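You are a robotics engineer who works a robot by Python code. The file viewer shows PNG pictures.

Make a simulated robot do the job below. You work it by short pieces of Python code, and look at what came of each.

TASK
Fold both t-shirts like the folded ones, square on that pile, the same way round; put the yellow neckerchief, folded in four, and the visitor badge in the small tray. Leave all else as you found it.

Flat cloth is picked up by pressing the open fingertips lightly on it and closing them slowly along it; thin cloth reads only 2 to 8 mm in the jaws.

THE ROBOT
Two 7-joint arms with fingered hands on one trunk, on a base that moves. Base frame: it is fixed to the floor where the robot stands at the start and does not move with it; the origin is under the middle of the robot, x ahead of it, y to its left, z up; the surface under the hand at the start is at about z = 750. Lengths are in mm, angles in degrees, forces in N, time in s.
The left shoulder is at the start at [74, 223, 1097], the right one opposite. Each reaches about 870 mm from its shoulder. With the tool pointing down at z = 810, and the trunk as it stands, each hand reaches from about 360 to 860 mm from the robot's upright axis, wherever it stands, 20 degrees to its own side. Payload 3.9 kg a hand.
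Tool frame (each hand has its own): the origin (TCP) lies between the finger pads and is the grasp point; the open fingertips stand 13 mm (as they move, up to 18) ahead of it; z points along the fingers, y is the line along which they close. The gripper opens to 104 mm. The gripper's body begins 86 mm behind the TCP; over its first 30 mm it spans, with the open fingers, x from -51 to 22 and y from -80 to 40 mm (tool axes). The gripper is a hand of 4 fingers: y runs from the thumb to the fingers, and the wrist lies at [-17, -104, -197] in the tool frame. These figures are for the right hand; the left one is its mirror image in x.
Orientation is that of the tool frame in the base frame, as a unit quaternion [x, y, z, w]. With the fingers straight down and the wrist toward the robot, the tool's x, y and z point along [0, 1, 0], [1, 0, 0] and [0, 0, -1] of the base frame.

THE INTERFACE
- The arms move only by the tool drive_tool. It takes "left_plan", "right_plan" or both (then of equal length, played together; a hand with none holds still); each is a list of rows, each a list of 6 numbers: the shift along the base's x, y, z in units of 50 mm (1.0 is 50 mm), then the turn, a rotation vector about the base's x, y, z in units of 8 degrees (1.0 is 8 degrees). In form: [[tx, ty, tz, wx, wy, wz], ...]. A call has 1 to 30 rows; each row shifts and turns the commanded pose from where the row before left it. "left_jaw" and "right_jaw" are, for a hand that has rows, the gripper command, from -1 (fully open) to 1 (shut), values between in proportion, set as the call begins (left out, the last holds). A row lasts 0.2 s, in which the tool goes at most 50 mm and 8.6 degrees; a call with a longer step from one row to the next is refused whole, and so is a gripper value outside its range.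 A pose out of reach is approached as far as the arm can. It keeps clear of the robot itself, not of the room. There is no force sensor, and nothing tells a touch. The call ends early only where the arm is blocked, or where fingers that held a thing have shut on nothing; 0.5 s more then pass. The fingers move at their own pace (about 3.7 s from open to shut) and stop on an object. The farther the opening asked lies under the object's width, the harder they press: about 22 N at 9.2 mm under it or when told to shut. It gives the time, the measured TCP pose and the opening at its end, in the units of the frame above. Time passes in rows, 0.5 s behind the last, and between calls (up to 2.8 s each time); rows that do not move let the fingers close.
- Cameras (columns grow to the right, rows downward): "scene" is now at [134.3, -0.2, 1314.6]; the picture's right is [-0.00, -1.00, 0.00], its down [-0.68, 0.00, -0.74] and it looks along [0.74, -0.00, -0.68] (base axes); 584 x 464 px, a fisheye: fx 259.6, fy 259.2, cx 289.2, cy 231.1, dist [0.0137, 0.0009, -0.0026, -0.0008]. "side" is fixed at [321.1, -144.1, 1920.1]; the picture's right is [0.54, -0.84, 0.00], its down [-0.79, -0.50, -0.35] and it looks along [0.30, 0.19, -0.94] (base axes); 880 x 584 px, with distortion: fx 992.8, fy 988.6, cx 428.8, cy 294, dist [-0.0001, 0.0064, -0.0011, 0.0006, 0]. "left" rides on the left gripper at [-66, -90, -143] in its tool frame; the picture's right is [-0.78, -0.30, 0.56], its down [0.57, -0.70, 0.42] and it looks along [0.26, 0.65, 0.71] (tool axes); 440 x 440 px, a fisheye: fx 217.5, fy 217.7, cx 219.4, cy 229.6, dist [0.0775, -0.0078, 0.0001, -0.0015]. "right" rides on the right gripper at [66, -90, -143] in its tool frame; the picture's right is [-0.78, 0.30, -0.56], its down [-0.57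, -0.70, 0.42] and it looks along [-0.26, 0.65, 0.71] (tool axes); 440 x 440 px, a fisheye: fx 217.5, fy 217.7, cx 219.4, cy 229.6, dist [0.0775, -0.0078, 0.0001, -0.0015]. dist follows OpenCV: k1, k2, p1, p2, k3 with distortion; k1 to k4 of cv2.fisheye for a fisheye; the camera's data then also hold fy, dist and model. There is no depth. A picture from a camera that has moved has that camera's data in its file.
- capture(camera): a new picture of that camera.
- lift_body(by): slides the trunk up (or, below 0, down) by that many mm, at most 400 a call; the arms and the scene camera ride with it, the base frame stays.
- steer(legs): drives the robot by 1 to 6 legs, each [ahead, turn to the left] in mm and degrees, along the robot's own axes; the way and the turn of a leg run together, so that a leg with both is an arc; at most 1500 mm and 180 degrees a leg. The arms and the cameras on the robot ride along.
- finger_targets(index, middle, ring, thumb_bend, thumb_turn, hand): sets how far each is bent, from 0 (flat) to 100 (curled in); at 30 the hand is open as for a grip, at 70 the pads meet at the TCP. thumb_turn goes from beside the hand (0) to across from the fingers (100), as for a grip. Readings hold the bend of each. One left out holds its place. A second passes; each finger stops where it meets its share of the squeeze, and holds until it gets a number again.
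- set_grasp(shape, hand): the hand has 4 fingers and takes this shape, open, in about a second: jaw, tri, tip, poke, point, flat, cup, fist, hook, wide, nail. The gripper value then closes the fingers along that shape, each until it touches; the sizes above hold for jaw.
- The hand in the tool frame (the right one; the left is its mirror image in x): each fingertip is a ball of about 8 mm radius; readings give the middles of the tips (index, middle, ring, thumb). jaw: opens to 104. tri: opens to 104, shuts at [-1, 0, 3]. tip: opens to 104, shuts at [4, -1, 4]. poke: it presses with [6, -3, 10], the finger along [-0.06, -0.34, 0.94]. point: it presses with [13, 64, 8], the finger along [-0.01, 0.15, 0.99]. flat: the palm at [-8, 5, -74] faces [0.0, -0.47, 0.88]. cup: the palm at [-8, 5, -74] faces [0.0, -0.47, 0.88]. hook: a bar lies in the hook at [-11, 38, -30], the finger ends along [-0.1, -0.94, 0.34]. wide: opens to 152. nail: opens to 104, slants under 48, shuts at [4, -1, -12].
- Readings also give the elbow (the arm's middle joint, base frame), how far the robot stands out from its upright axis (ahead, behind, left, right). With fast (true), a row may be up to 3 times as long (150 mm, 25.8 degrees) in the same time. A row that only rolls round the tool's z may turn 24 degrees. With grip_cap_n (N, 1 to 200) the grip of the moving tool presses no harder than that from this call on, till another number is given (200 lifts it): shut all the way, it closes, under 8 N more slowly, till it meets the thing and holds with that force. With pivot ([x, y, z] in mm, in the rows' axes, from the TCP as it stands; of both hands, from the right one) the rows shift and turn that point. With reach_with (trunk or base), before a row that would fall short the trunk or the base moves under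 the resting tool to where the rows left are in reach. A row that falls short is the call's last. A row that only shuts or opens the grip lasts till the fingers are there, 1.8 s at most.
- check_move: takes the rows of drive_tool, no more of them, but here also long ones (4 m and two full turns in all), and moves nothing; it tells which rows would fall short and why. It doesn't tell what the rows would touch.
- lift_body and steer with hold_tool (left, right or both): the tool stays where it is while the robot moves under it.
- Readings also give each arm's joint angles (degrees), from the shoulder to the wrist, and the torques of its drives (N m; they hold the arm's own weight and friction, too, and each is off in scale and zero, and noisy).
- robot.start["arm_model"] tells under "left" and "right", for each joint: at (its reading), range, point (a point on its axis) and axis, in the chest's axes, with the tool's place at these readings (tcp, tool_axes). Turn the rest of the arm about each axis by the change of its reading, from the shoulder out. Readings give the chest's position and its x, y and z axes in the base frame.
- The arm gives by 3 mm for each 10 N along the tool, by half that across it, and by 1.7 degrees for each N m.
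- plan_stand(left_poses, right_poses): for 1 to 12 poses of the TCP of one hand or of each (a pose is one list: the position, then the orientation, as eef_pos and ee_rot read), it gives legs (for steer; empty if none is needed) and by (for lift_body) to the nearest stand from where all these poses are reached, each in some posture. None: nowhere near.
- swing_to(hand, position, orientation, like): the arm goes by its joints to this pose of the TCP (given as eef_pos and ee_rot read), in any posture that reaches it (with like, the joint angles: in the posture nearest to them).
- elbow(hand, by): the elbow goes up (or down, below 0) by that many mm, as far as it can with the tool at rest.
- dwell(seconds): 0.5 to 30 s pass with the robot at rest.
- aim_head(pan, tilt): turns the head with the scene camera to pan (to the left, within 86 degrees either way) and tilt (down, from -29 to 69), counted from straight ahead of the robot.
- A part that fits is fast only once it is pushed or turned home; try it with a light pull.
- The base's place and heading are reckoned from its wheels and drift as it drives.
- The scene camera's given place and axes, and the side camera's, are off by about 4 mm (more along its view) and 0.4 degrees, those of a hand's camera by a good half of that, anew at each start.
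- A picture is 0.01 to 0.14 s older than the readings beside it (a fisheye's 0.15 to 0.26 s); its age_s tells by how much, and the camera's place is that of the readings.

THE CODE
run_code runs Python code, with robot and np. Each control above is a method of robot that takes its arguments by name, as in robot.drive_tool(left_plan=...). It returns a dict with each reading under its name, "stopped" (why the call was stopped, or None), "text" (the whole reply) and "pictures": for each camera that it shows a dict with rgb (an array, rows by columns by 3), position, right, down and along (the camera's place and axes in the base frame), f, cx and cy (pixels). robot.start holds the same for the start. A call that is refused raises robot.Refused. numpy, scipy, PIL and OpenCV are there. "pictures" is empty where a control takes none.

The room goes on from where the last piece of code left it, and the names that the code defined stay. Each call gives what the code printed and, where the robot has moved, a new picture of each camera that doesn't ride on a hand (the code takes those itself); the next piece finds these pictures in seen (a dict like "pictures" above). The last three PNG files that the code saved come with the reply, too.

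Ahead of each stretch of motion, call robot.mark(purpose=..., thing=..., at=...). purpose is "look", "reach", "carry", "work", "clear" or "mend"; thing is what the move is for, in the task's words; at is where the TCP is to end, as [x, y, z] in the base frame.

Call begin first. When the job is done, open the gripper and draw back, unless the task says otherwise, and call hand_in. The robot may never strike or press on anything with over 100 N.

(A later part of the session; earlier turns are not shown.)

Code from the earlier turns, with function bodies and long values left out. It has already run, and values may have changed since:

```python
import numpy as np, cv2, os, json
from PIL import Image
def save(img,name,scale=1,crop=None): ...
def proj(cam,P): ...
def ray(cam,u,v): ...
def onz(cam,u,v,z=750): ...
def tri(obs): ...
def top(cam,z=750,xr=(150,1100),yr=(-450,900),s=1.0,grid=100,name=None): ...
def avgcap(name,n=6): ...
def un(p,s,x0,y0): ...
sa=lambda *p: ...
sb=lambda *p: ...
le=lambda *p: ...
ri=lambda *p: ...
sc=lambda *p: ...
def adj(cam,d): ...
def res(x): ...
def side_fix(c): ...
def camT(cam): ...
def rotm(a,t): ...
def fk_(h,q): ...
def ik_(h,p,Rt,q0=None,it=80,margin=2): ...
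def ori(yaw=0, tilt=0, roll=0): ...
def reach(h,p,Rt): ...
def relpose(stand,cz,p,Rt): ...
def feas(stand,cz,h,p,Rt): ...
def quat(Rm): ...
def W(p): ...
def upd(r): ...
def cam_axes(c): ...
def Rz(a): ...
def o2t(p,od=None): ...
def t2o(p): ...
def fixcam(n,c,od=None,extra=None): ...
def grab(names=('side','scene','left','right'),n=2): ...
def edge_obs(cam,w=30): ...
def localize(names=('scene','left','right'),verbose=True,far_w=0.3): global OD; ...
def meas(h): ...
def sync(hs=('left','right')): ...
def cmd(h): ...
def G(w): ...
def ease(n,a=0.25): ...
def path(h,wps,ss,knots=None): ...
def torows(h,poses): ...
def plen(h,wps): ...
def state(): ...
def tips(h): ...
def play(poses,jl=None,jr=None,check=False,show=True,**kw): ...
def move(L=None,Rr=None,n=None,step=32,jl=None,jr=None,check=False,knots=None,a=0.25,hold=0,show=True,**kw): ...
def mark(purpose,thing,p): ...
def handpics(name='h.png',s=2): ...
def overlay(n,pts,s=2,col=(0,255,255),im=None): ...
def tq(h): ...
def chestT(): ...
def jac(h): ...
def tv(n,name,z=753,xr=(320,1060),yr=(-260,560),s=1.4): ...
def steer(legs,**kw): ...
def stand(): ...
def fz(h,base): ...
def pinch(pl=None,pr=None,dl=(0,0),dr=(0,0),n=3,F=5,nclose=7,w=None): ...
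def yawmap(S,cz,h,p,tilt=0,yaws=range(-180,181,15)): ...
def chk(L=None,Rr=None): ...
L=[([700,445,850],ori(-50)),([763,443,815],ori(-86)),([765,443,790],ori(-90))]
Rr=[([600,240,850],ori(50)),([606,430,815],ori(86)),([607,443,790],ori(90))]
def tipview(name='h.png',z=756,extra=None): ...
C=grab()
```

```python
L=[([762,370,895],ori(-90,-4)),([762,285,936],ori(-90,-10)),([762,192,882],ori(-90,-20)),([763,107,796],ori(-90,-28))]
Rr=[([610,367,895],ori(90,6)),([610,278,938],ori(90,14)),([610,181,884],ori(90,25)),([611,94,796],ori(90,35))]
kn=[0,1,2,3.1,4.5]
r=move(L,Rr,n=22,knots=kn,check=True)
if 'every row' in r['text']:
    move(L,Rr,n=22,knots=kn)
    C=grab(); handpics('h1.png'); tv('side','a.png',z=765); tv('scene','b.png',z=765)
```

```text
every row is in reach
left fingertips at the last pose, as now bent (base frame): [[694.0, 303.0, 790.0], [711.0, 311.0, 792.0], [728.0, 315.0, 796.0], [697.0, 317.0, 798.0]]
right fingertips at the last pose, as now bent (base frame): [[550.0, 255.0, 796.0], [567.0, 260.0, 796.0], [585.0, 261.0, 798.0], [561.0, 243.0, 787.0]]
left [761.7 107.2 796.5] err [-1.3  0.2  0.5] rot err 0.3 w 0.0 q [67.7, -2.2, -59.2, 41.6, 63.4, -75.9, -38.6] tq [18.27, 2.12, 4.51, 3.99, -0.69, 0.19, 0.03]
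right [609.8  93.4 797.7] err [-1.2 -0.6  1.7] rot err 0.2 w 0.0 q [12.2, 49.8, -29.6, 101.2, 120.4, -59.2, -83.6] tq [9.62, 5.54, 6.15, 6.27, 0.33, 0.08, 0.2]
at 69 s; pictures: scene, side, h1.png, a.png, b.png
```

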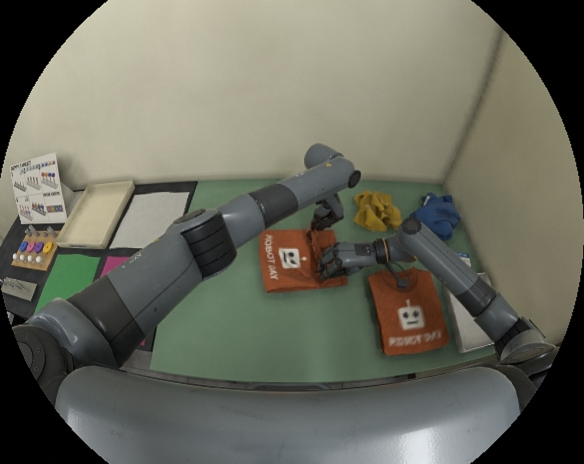

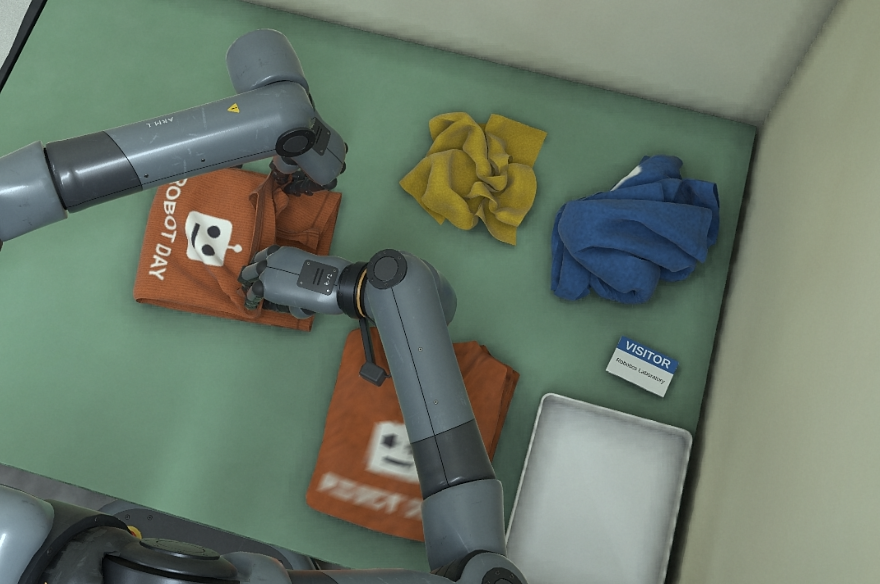

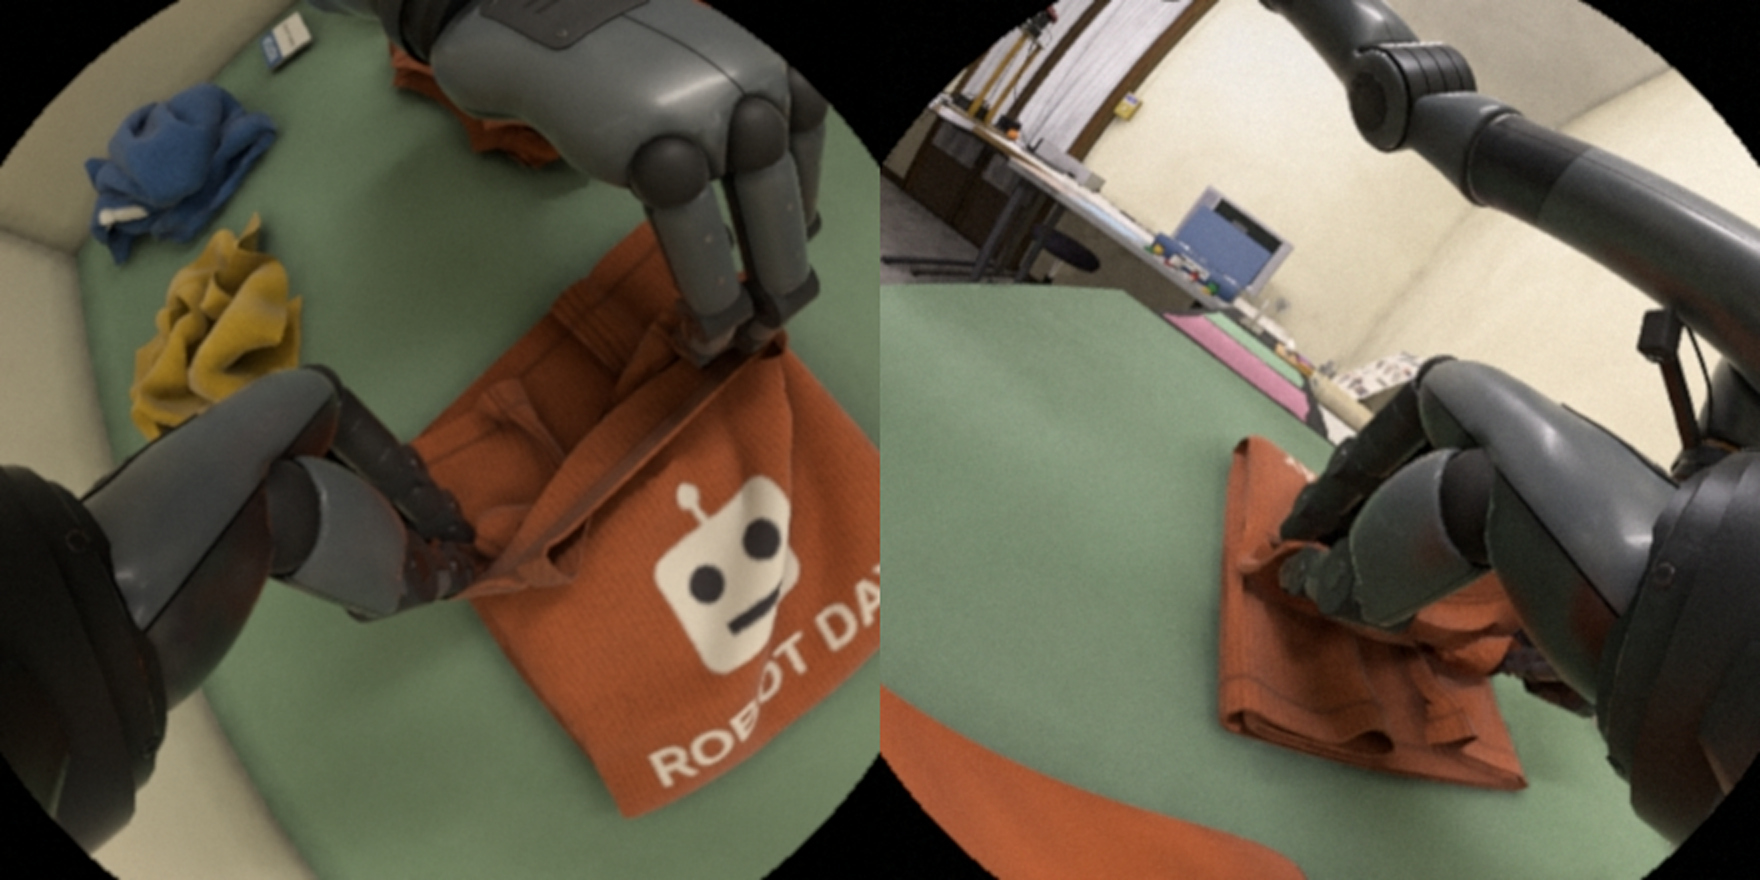

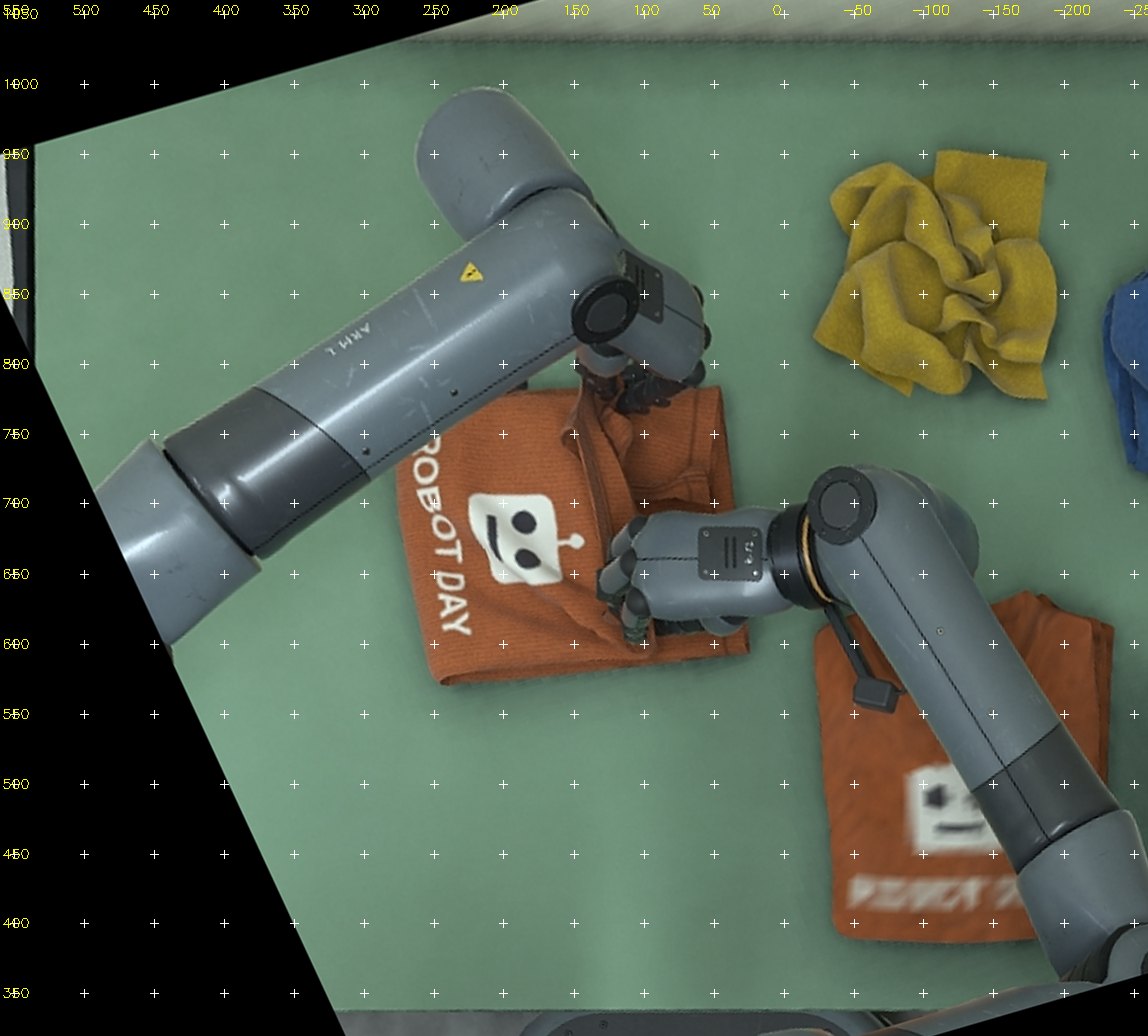

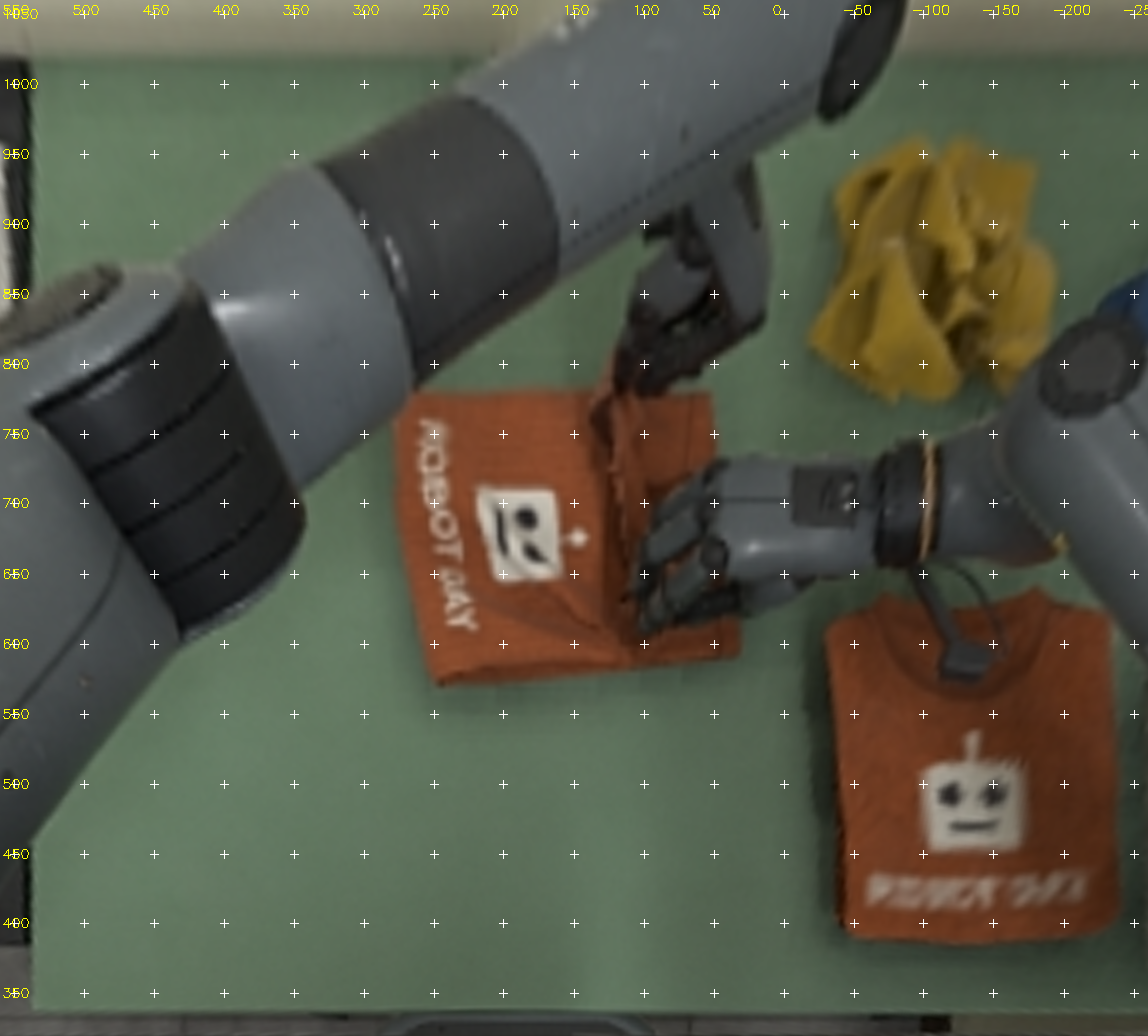

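```python
move([([764,82,793],ori(-90,-25))],[([614,76,793],ori(90,30))],n=4)
mark('clear','the orange t-shirt',[760,20,860])
L=[([764,69,790],ori(-90,-10)),([764,52,787],ori(-90,6)),([765,5,785],ori(-90,10)),([765,-5,815],ori(-88,10)),([765,40,865],ori(-85,5))]
Rr=[([614,63,792],ori(90,12)),([615,48,789],ori(90,-8)),([617,10,789],ori(90,-14)),([615,0,822],ori(80,-10)),([590,0,875],ori(55,0))]
kn=[0,3.5,7,12,15,19]
r=move(L,Rr,n=19,knots=kn,a=0.1,check=True)
if 'every row' in r['text']:
    move(L,Rr,n=19,knots=kn,a=0.1,jl=G(30),jr=G(30))
C=grab(); handpics('h1.png'); tv('side','a.png',z=765); tv('scene','b.png',z=765)
```

```text
left [762.5  82.1 793.7] err [-1.5  0.1  0.7] rot err 0.3 w 0.0 q [73.1, -6.3, -65.2, 32.3, 74.2, -70.1, -41.7] tq [19.43, 2.34, 3.51, 3.15, -0.58, 0.22, 0.05]
right [613.1  75.4 794. ] err [-0.9 -0.6  1. ] rot err 0.3 w 0.0 q [13.7, 53.4, -31.3, 102.4, 118.7, -58.1, -81.2] tq [8.89, 5.98, 6.73, 5.88, 0.32, 0.08, 0.13]
every row is in reach
left fingertips at the last pose, as now bent (base frame): [[716.0, 237.0, 861.0], [732.0, 245.0, 861.0], [748.0, 253.0, 865.0], [718.0, 252.0, 861.0]]
right fingertips at the last pose, as now bent (base frame): [[558.0, 162.0, 872.0], [575.0, 155.0, 872.0], [591.0, 148.0, 876.0], [560.0, 144.0, 873.0]]
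left [764.2  40.  865.8] err [-0.8 -0.   0.8] rot err 0.2 w 31.0 q [64.6, 15.4, -59.6, 67.5, 84.5, -54.1, -33.7] tq [19.27, 1.68, 7.33, 3.66, -0.25, 0.57, 0.0]
right [588.8  -0.7 876.2] err [-1.2 -0.7  1.2] rot err 0.4 w 28.8 q [9.7, 86.5, -33.3, 139.2, 68.9, -40.0, 1.2] tq [6.99, 6.81, 6.65, 3.81, -1.12, 0.66, 0.02]
at 75 s; pictures: scene, side, h1.png, a.png, b.png
```

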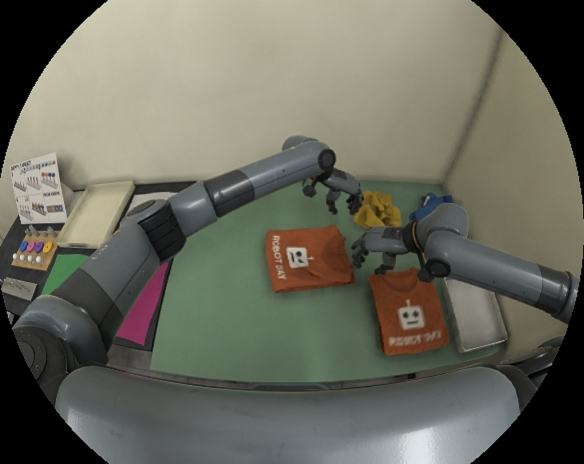

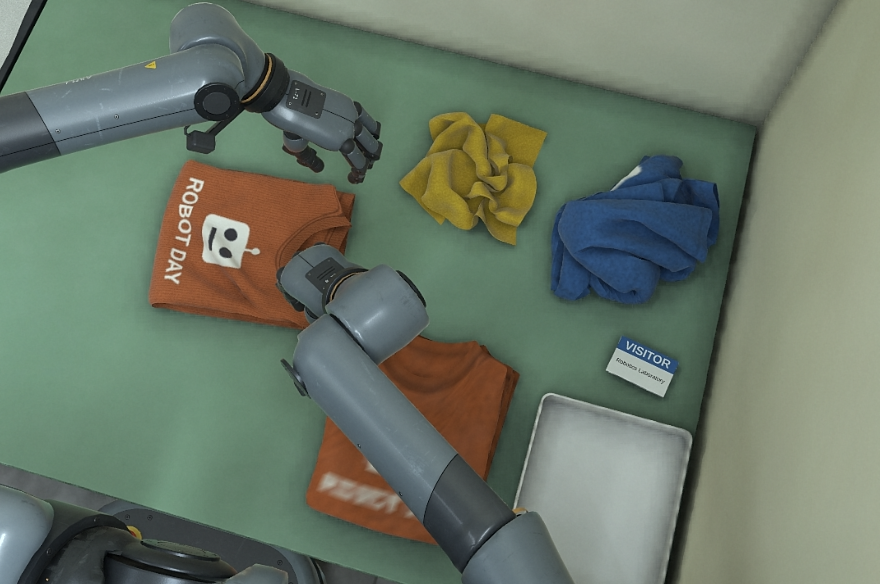

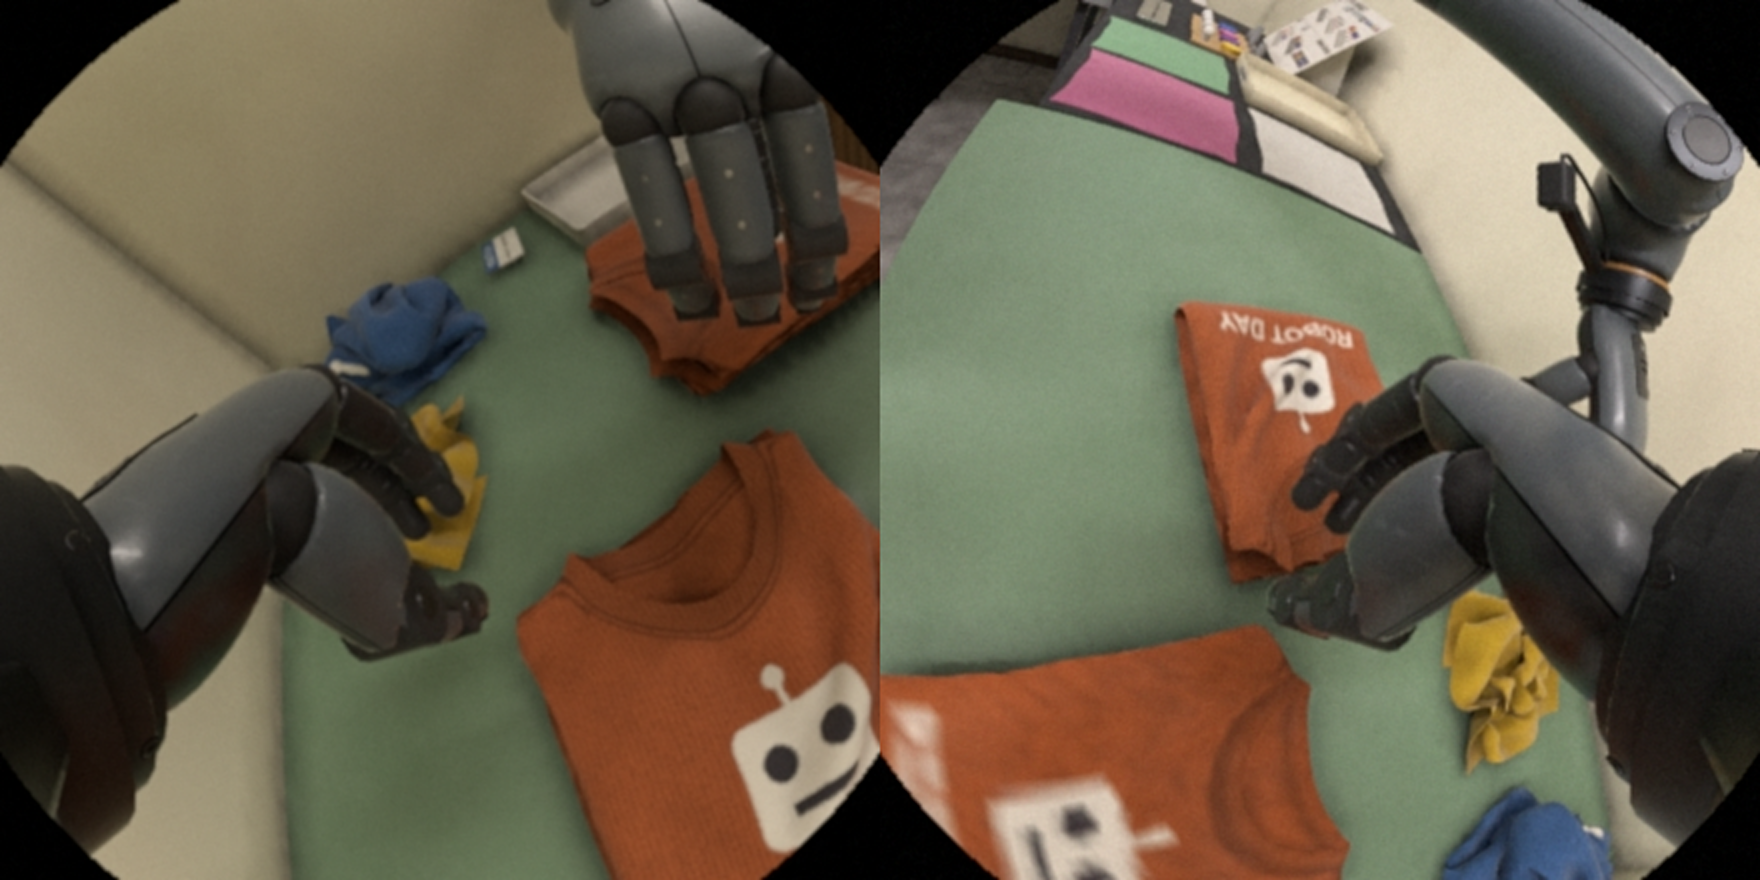

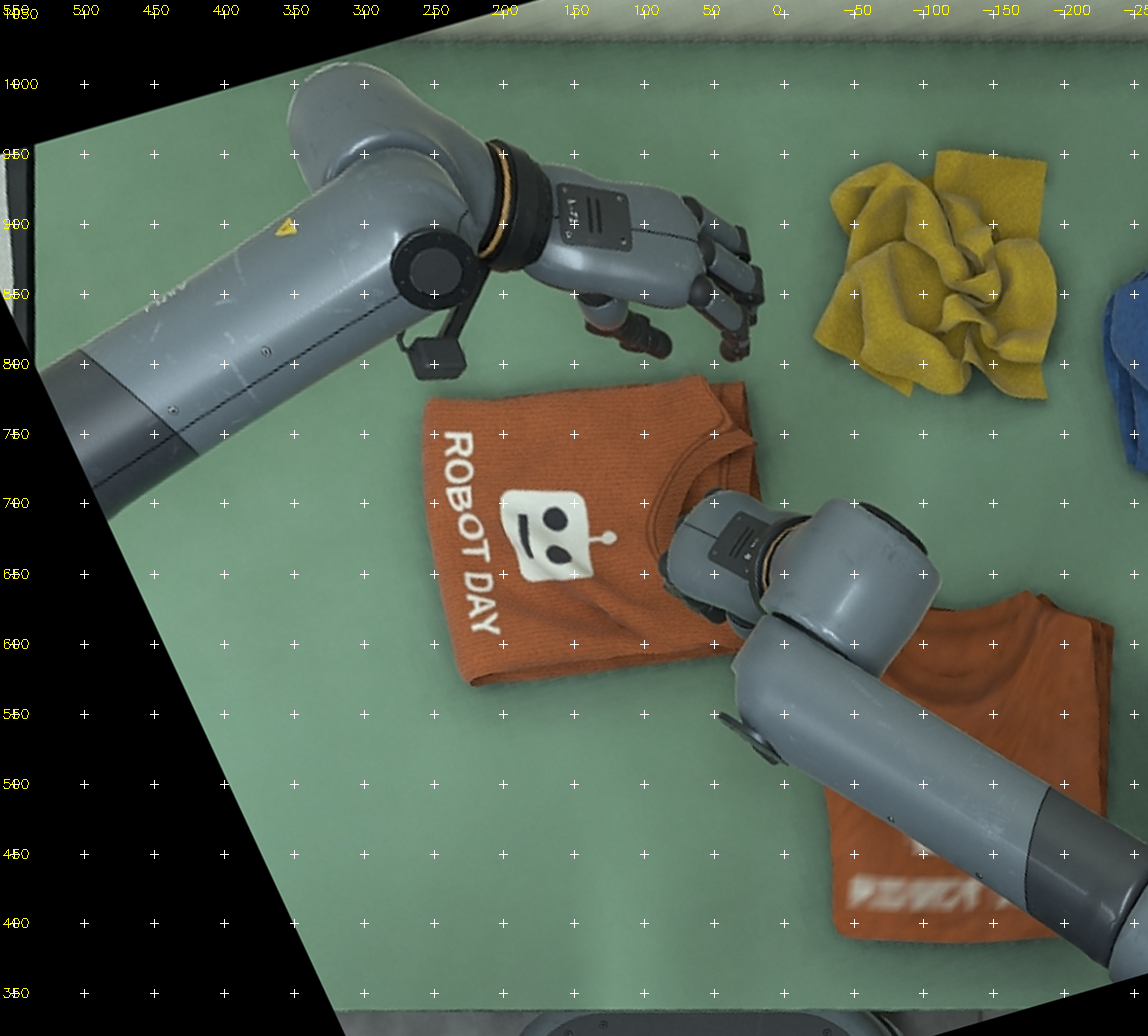

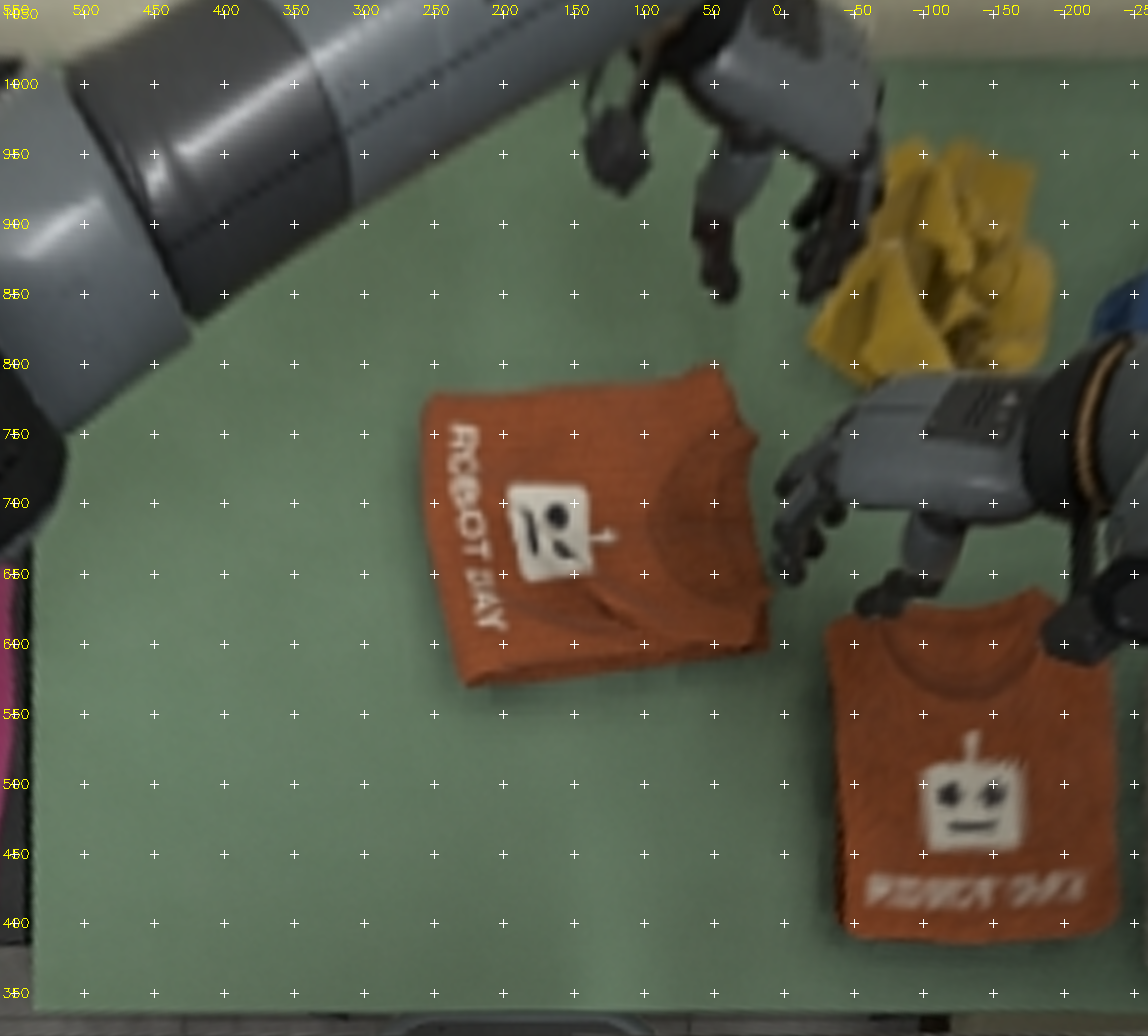

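```python
Image.fromarray(np.hstack([top(C[n],z=768,xr=(550,830),yr=(-40,200),s=2.4,grid=50) for n in('left','right','side')])).save('a.png')
L=[([757,62,820],ori(-84)),([757,62,770],ori(-84)),([750,140,900],ori(-84)),([680,215,985],ori(-60))]
Rr=[([590,20,870],ori(0)),([610,45,830],ori(-60)),([616,48,800],ori(-84)),([616,48,770],ori(-84)),]
chk(L[:1]*4,Rr)
Rr2=Rr+[([610,125,900],ori(-84)),([560,145,985],ori(-60))]
chk(L[:1]*2+L,Rr2)
for S in([-5,190,-38],[-5,190,-30],[20,20,-15]):
  for cz in(1230,1300):
    print(S,cz)
    for h,p in(('left',[390,-57,975]),('right',[390,-199,975]),('left',[580,-52,805]),('right',[580,-194,805])):
        q=feas(S,cz,h,p,ori(0)); print('   ',h,p,None if q is None else np.round(q))
```

```text
every row is in reach
right hand would fall short: row 5, 6 (row 5: joint 6, 7 at its end (1 is at the shoulder); short by 95.0 mm and 0.0 degrees; another posture of the arm reaches the last pose; with reach_with the robot looks for a place from which the rows are in reach)
[-5, 190, -38] 1230
    left [390, -57, 975] [  10.  -13.  -39.  111.  -44. -112.   58.]
    right [390, -199, 975] [ 23.  14. -22. 116.  26. -91.   2.]
    left [580, -52, 805] [ 22.  15. -34.  83. -11. -83.  76.]
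    right [580, -194, 805] [ 51.  -2. -35.  43.  31. -47.  -1.]
[-5, 190, -38] 1300
    left [390, -57, 975] [  15.    7.  -49.  111.  -23. -113.   81.]
    right [390, -199, 975] [ 17.  15. -26. 111.  23. -81.   0.]
    left [580, -52, 805] [ 21.  11. -34.  71. -16. -72.  80.]
    right [580, -194, 805] None
[-5, 190, -30] 1230
    left [390, -57, 975] [  16.  -13.  -45.  106.  -38. -113.   62.]
    right [390, -199, 975] [ 16.  16. -14. 122.  25. -93.   2.]
    left [580, -52, 805] [ 30.  10. -41.  75.  -9. -81.  77.]
    right [580, -194, 805] [ 40.   7. -28.  59.  25. -53.   1.]
[-5, 190, -30] 1300
    left [390, -57, 975] [  23.    6.  -56.  106.  -16. -112.   85.]
    right [390, -199, 975] [  9.  18. -18. 118.  22. -82.   0.]
    left [580, -52, 805] [ 29.   6. -42.  62. -13. -70.  81.]
    right [580, -194, 805] [ 44.   3. -31.  41.  29. -40.  -2.]
[20, 20, -15] 1230
    left [390, -57, 975] [   1.   -1.  -56.  130.  -37. -112.   51.]
    right [390, -199, 975] [  -6.    1.  -29.  142.   -9. -100.    7.]
    left [580, -52, 805] [ 17.  15. -43.  94. -10. -78.  65.]
    right [580, -194, 805] [ 17.  10. -31.  90.   3. -64.  23.]
[20, 20, -15] 1300
    left [390, -57, 975] [   0.   11.  -59.  126.  -30. -104.   64.]
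    right [390, -199, 975] [-11.  18. -33. 138.  -3. -84.  20.]
    left [580, -52, 805] [ 15.  12. -43.  82. -15. -67.  68.]
    right [580, -194, 805] [ 17.   8. -33.  78.   1. -53.  25.]
at 75 s; pictures: scene, side, a.png
```

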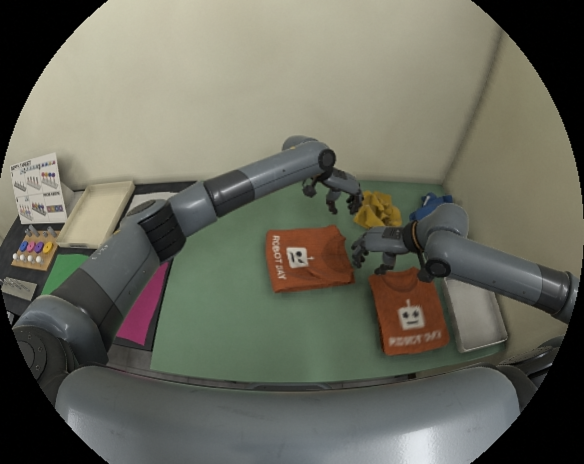

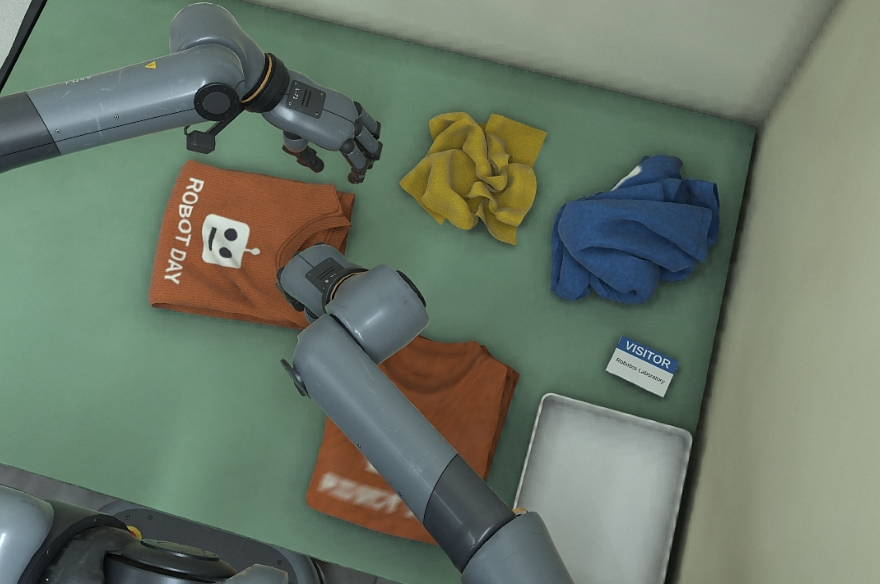

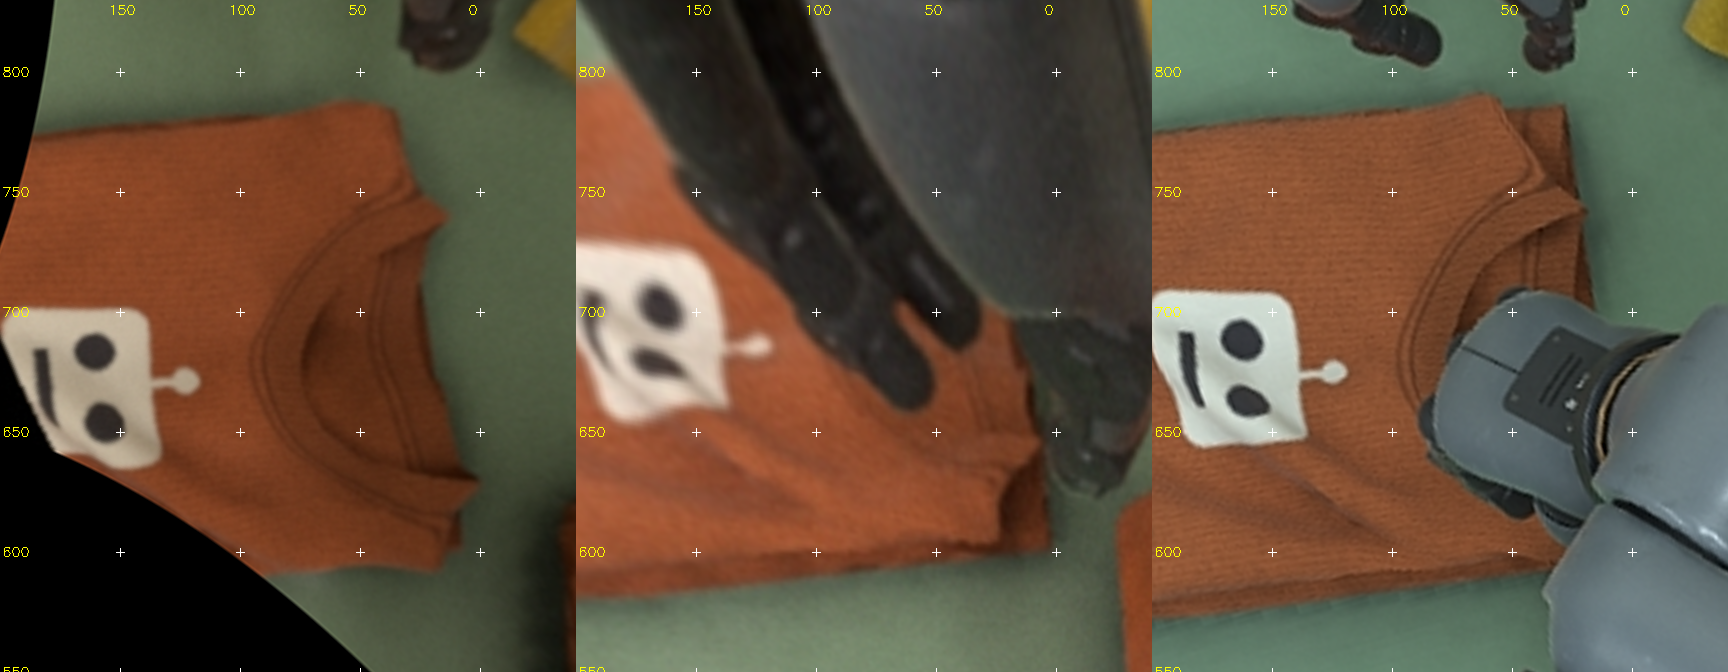

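```python
def pair(c,yaw,half,z,tilt=0,dy=(0,0)):
    n=np.array([-np.sin(np.radians(yaw)),np.cos(np.radians(yaw))])
    return ([c[0]+n[0]*half,c[1]+n[1]*half,z],ori(yaw+dy[0],tilt)),([c[0]-n[0]*half,c[1]-n[1]*half,z],ori(yaw+dy[1],tilt))
pre_L=[([757,62,820],ori(-84))]*3+[([757,62,765],ori(-84))]
pre_R=[([590,20,870],ori(0)),([610,45,830],ori(-60)),([620,46,800],ori(-84)),([620,46,765],ori(-84))]
for seq in ([((688,60),-80,820),((685,75),-68,890),((680,80),-50,950),((670,70),-35,990)],
            [((688,60),-78,820),((690,70),-60,890),((700,70),-40,950),((700,60),-20,990)],
            [((688,60),-78,820),((690,70),-60,890),((690,70),-35,950),((690,60),0,990)]):
    ps=[pair(c,y,70,z) for c,y,z in seq]
    chk(pre_L+[p[0] for p in ps],pre_R+[p[1] for p in ps])
```

```text
every row is in reach
every row is in reach
left hand would fall short: row 8 (row 8: the arm would meet the other arm; short by 18.0 mm and 11.0 degrees; another posture of the arm reaches the last pose; with reach_with the robot looks for a place from which the rows are in reach)
at 75 s; pictures: scene, side
```

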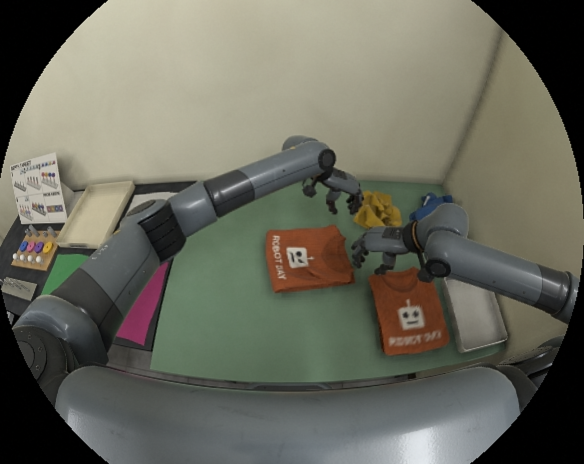

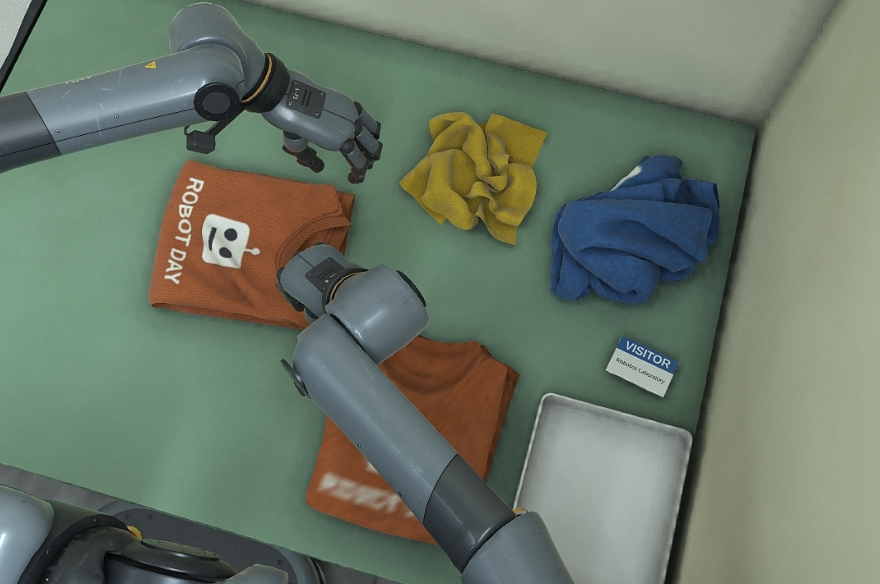

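```python
for yl,yr in((-97,-69),(-93,-66),(-90,-62)):
    pre_L=[([765,55,850],ori(yl))]*2+[([760,64,810],ori(yl)),([760,64,765],ori(yl))]
    pre_R=[([590,15,870],ori(0)),([610,40,835],ori(-50)),([621,48,805],ori(yr)),([621,48,765],ori(yr))]
    seq=[((690,70),-80,820),((688,85),-66,890),((685,85),-45,950),((680,80),-20,990),((660,80),20,1000)]
    ps=[pair(c,y,70,z,dy=(yl+84,yr+84)) for c,y,z in seq]
    print(yl,yr); chk(pre_L+[p[0] for p in ps],pre_R+[p[1] for p in ps])
```

```text
-97 -69
every row is in reach
-93 -66
every row is in reach
-90 -62
every row is in reach
at 75 s; pictures: scene, side
```

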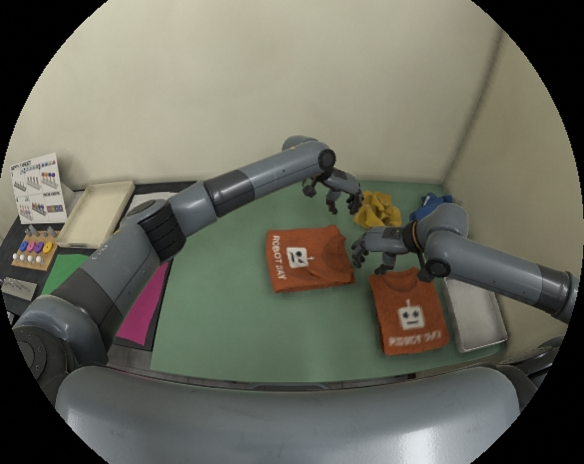

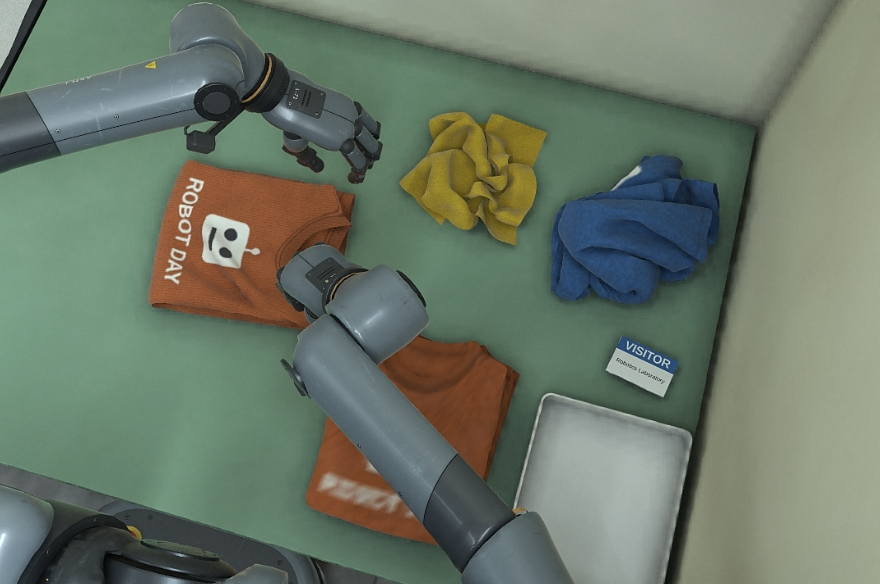

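```python
mark('reach','the folded orange t-shirt, collar end',[690,56,768])
L=[([772,50,860],ori(-92)),([766,60,835],ori(-97)),([760,64,808],ori(-97))]
Rr=[([588,15,865],ori(0)),([608,40,835],ori(-50)),([621,48,808],ori(-69))]
move(L,Rr,n=21,knots=[0,55,108,135],a=0.15,jl=G(60),jr=G(60))
C=grab(); print(tips('left'),tips('right'))
tipview(z=760); tv('side','a.png',z=760)
```

```text
left [759.4  64.4 808.4] err [-0.6  0.4  0.4] rot err 0.3 w 58.3 q [64.9, 9.2, -59.8, 53.0, 89.9, -60.9, -54.6] tq [18.99, 2.09, 6.04, 4.08, -0.21, 0.39, 0.07]
right [619.8  48.1 809.7] err [-1.2  0.1  1.7] rot err 0.3 w 59.8 q [5.8, 4.4, -37.9, 104.8, -31.6, -115.2, 96.1] tq [7.23, -3.12, 0.88, 8.39, -1.5, 0.08, 0.01]
[[744.39  28.67 804.14]
 [765.45  25.45 804.07]
 [787.3   23.77 807.91]
 [763.61 102.12 806.14]] [[641.98  16.86 805.87]
 [622.8    9.34 805.86]
 [602.66   0.41 809.05]
 [605.82  84.69 806.83]]
at 79 s; pictures: scene, side, h.png, a.png
```

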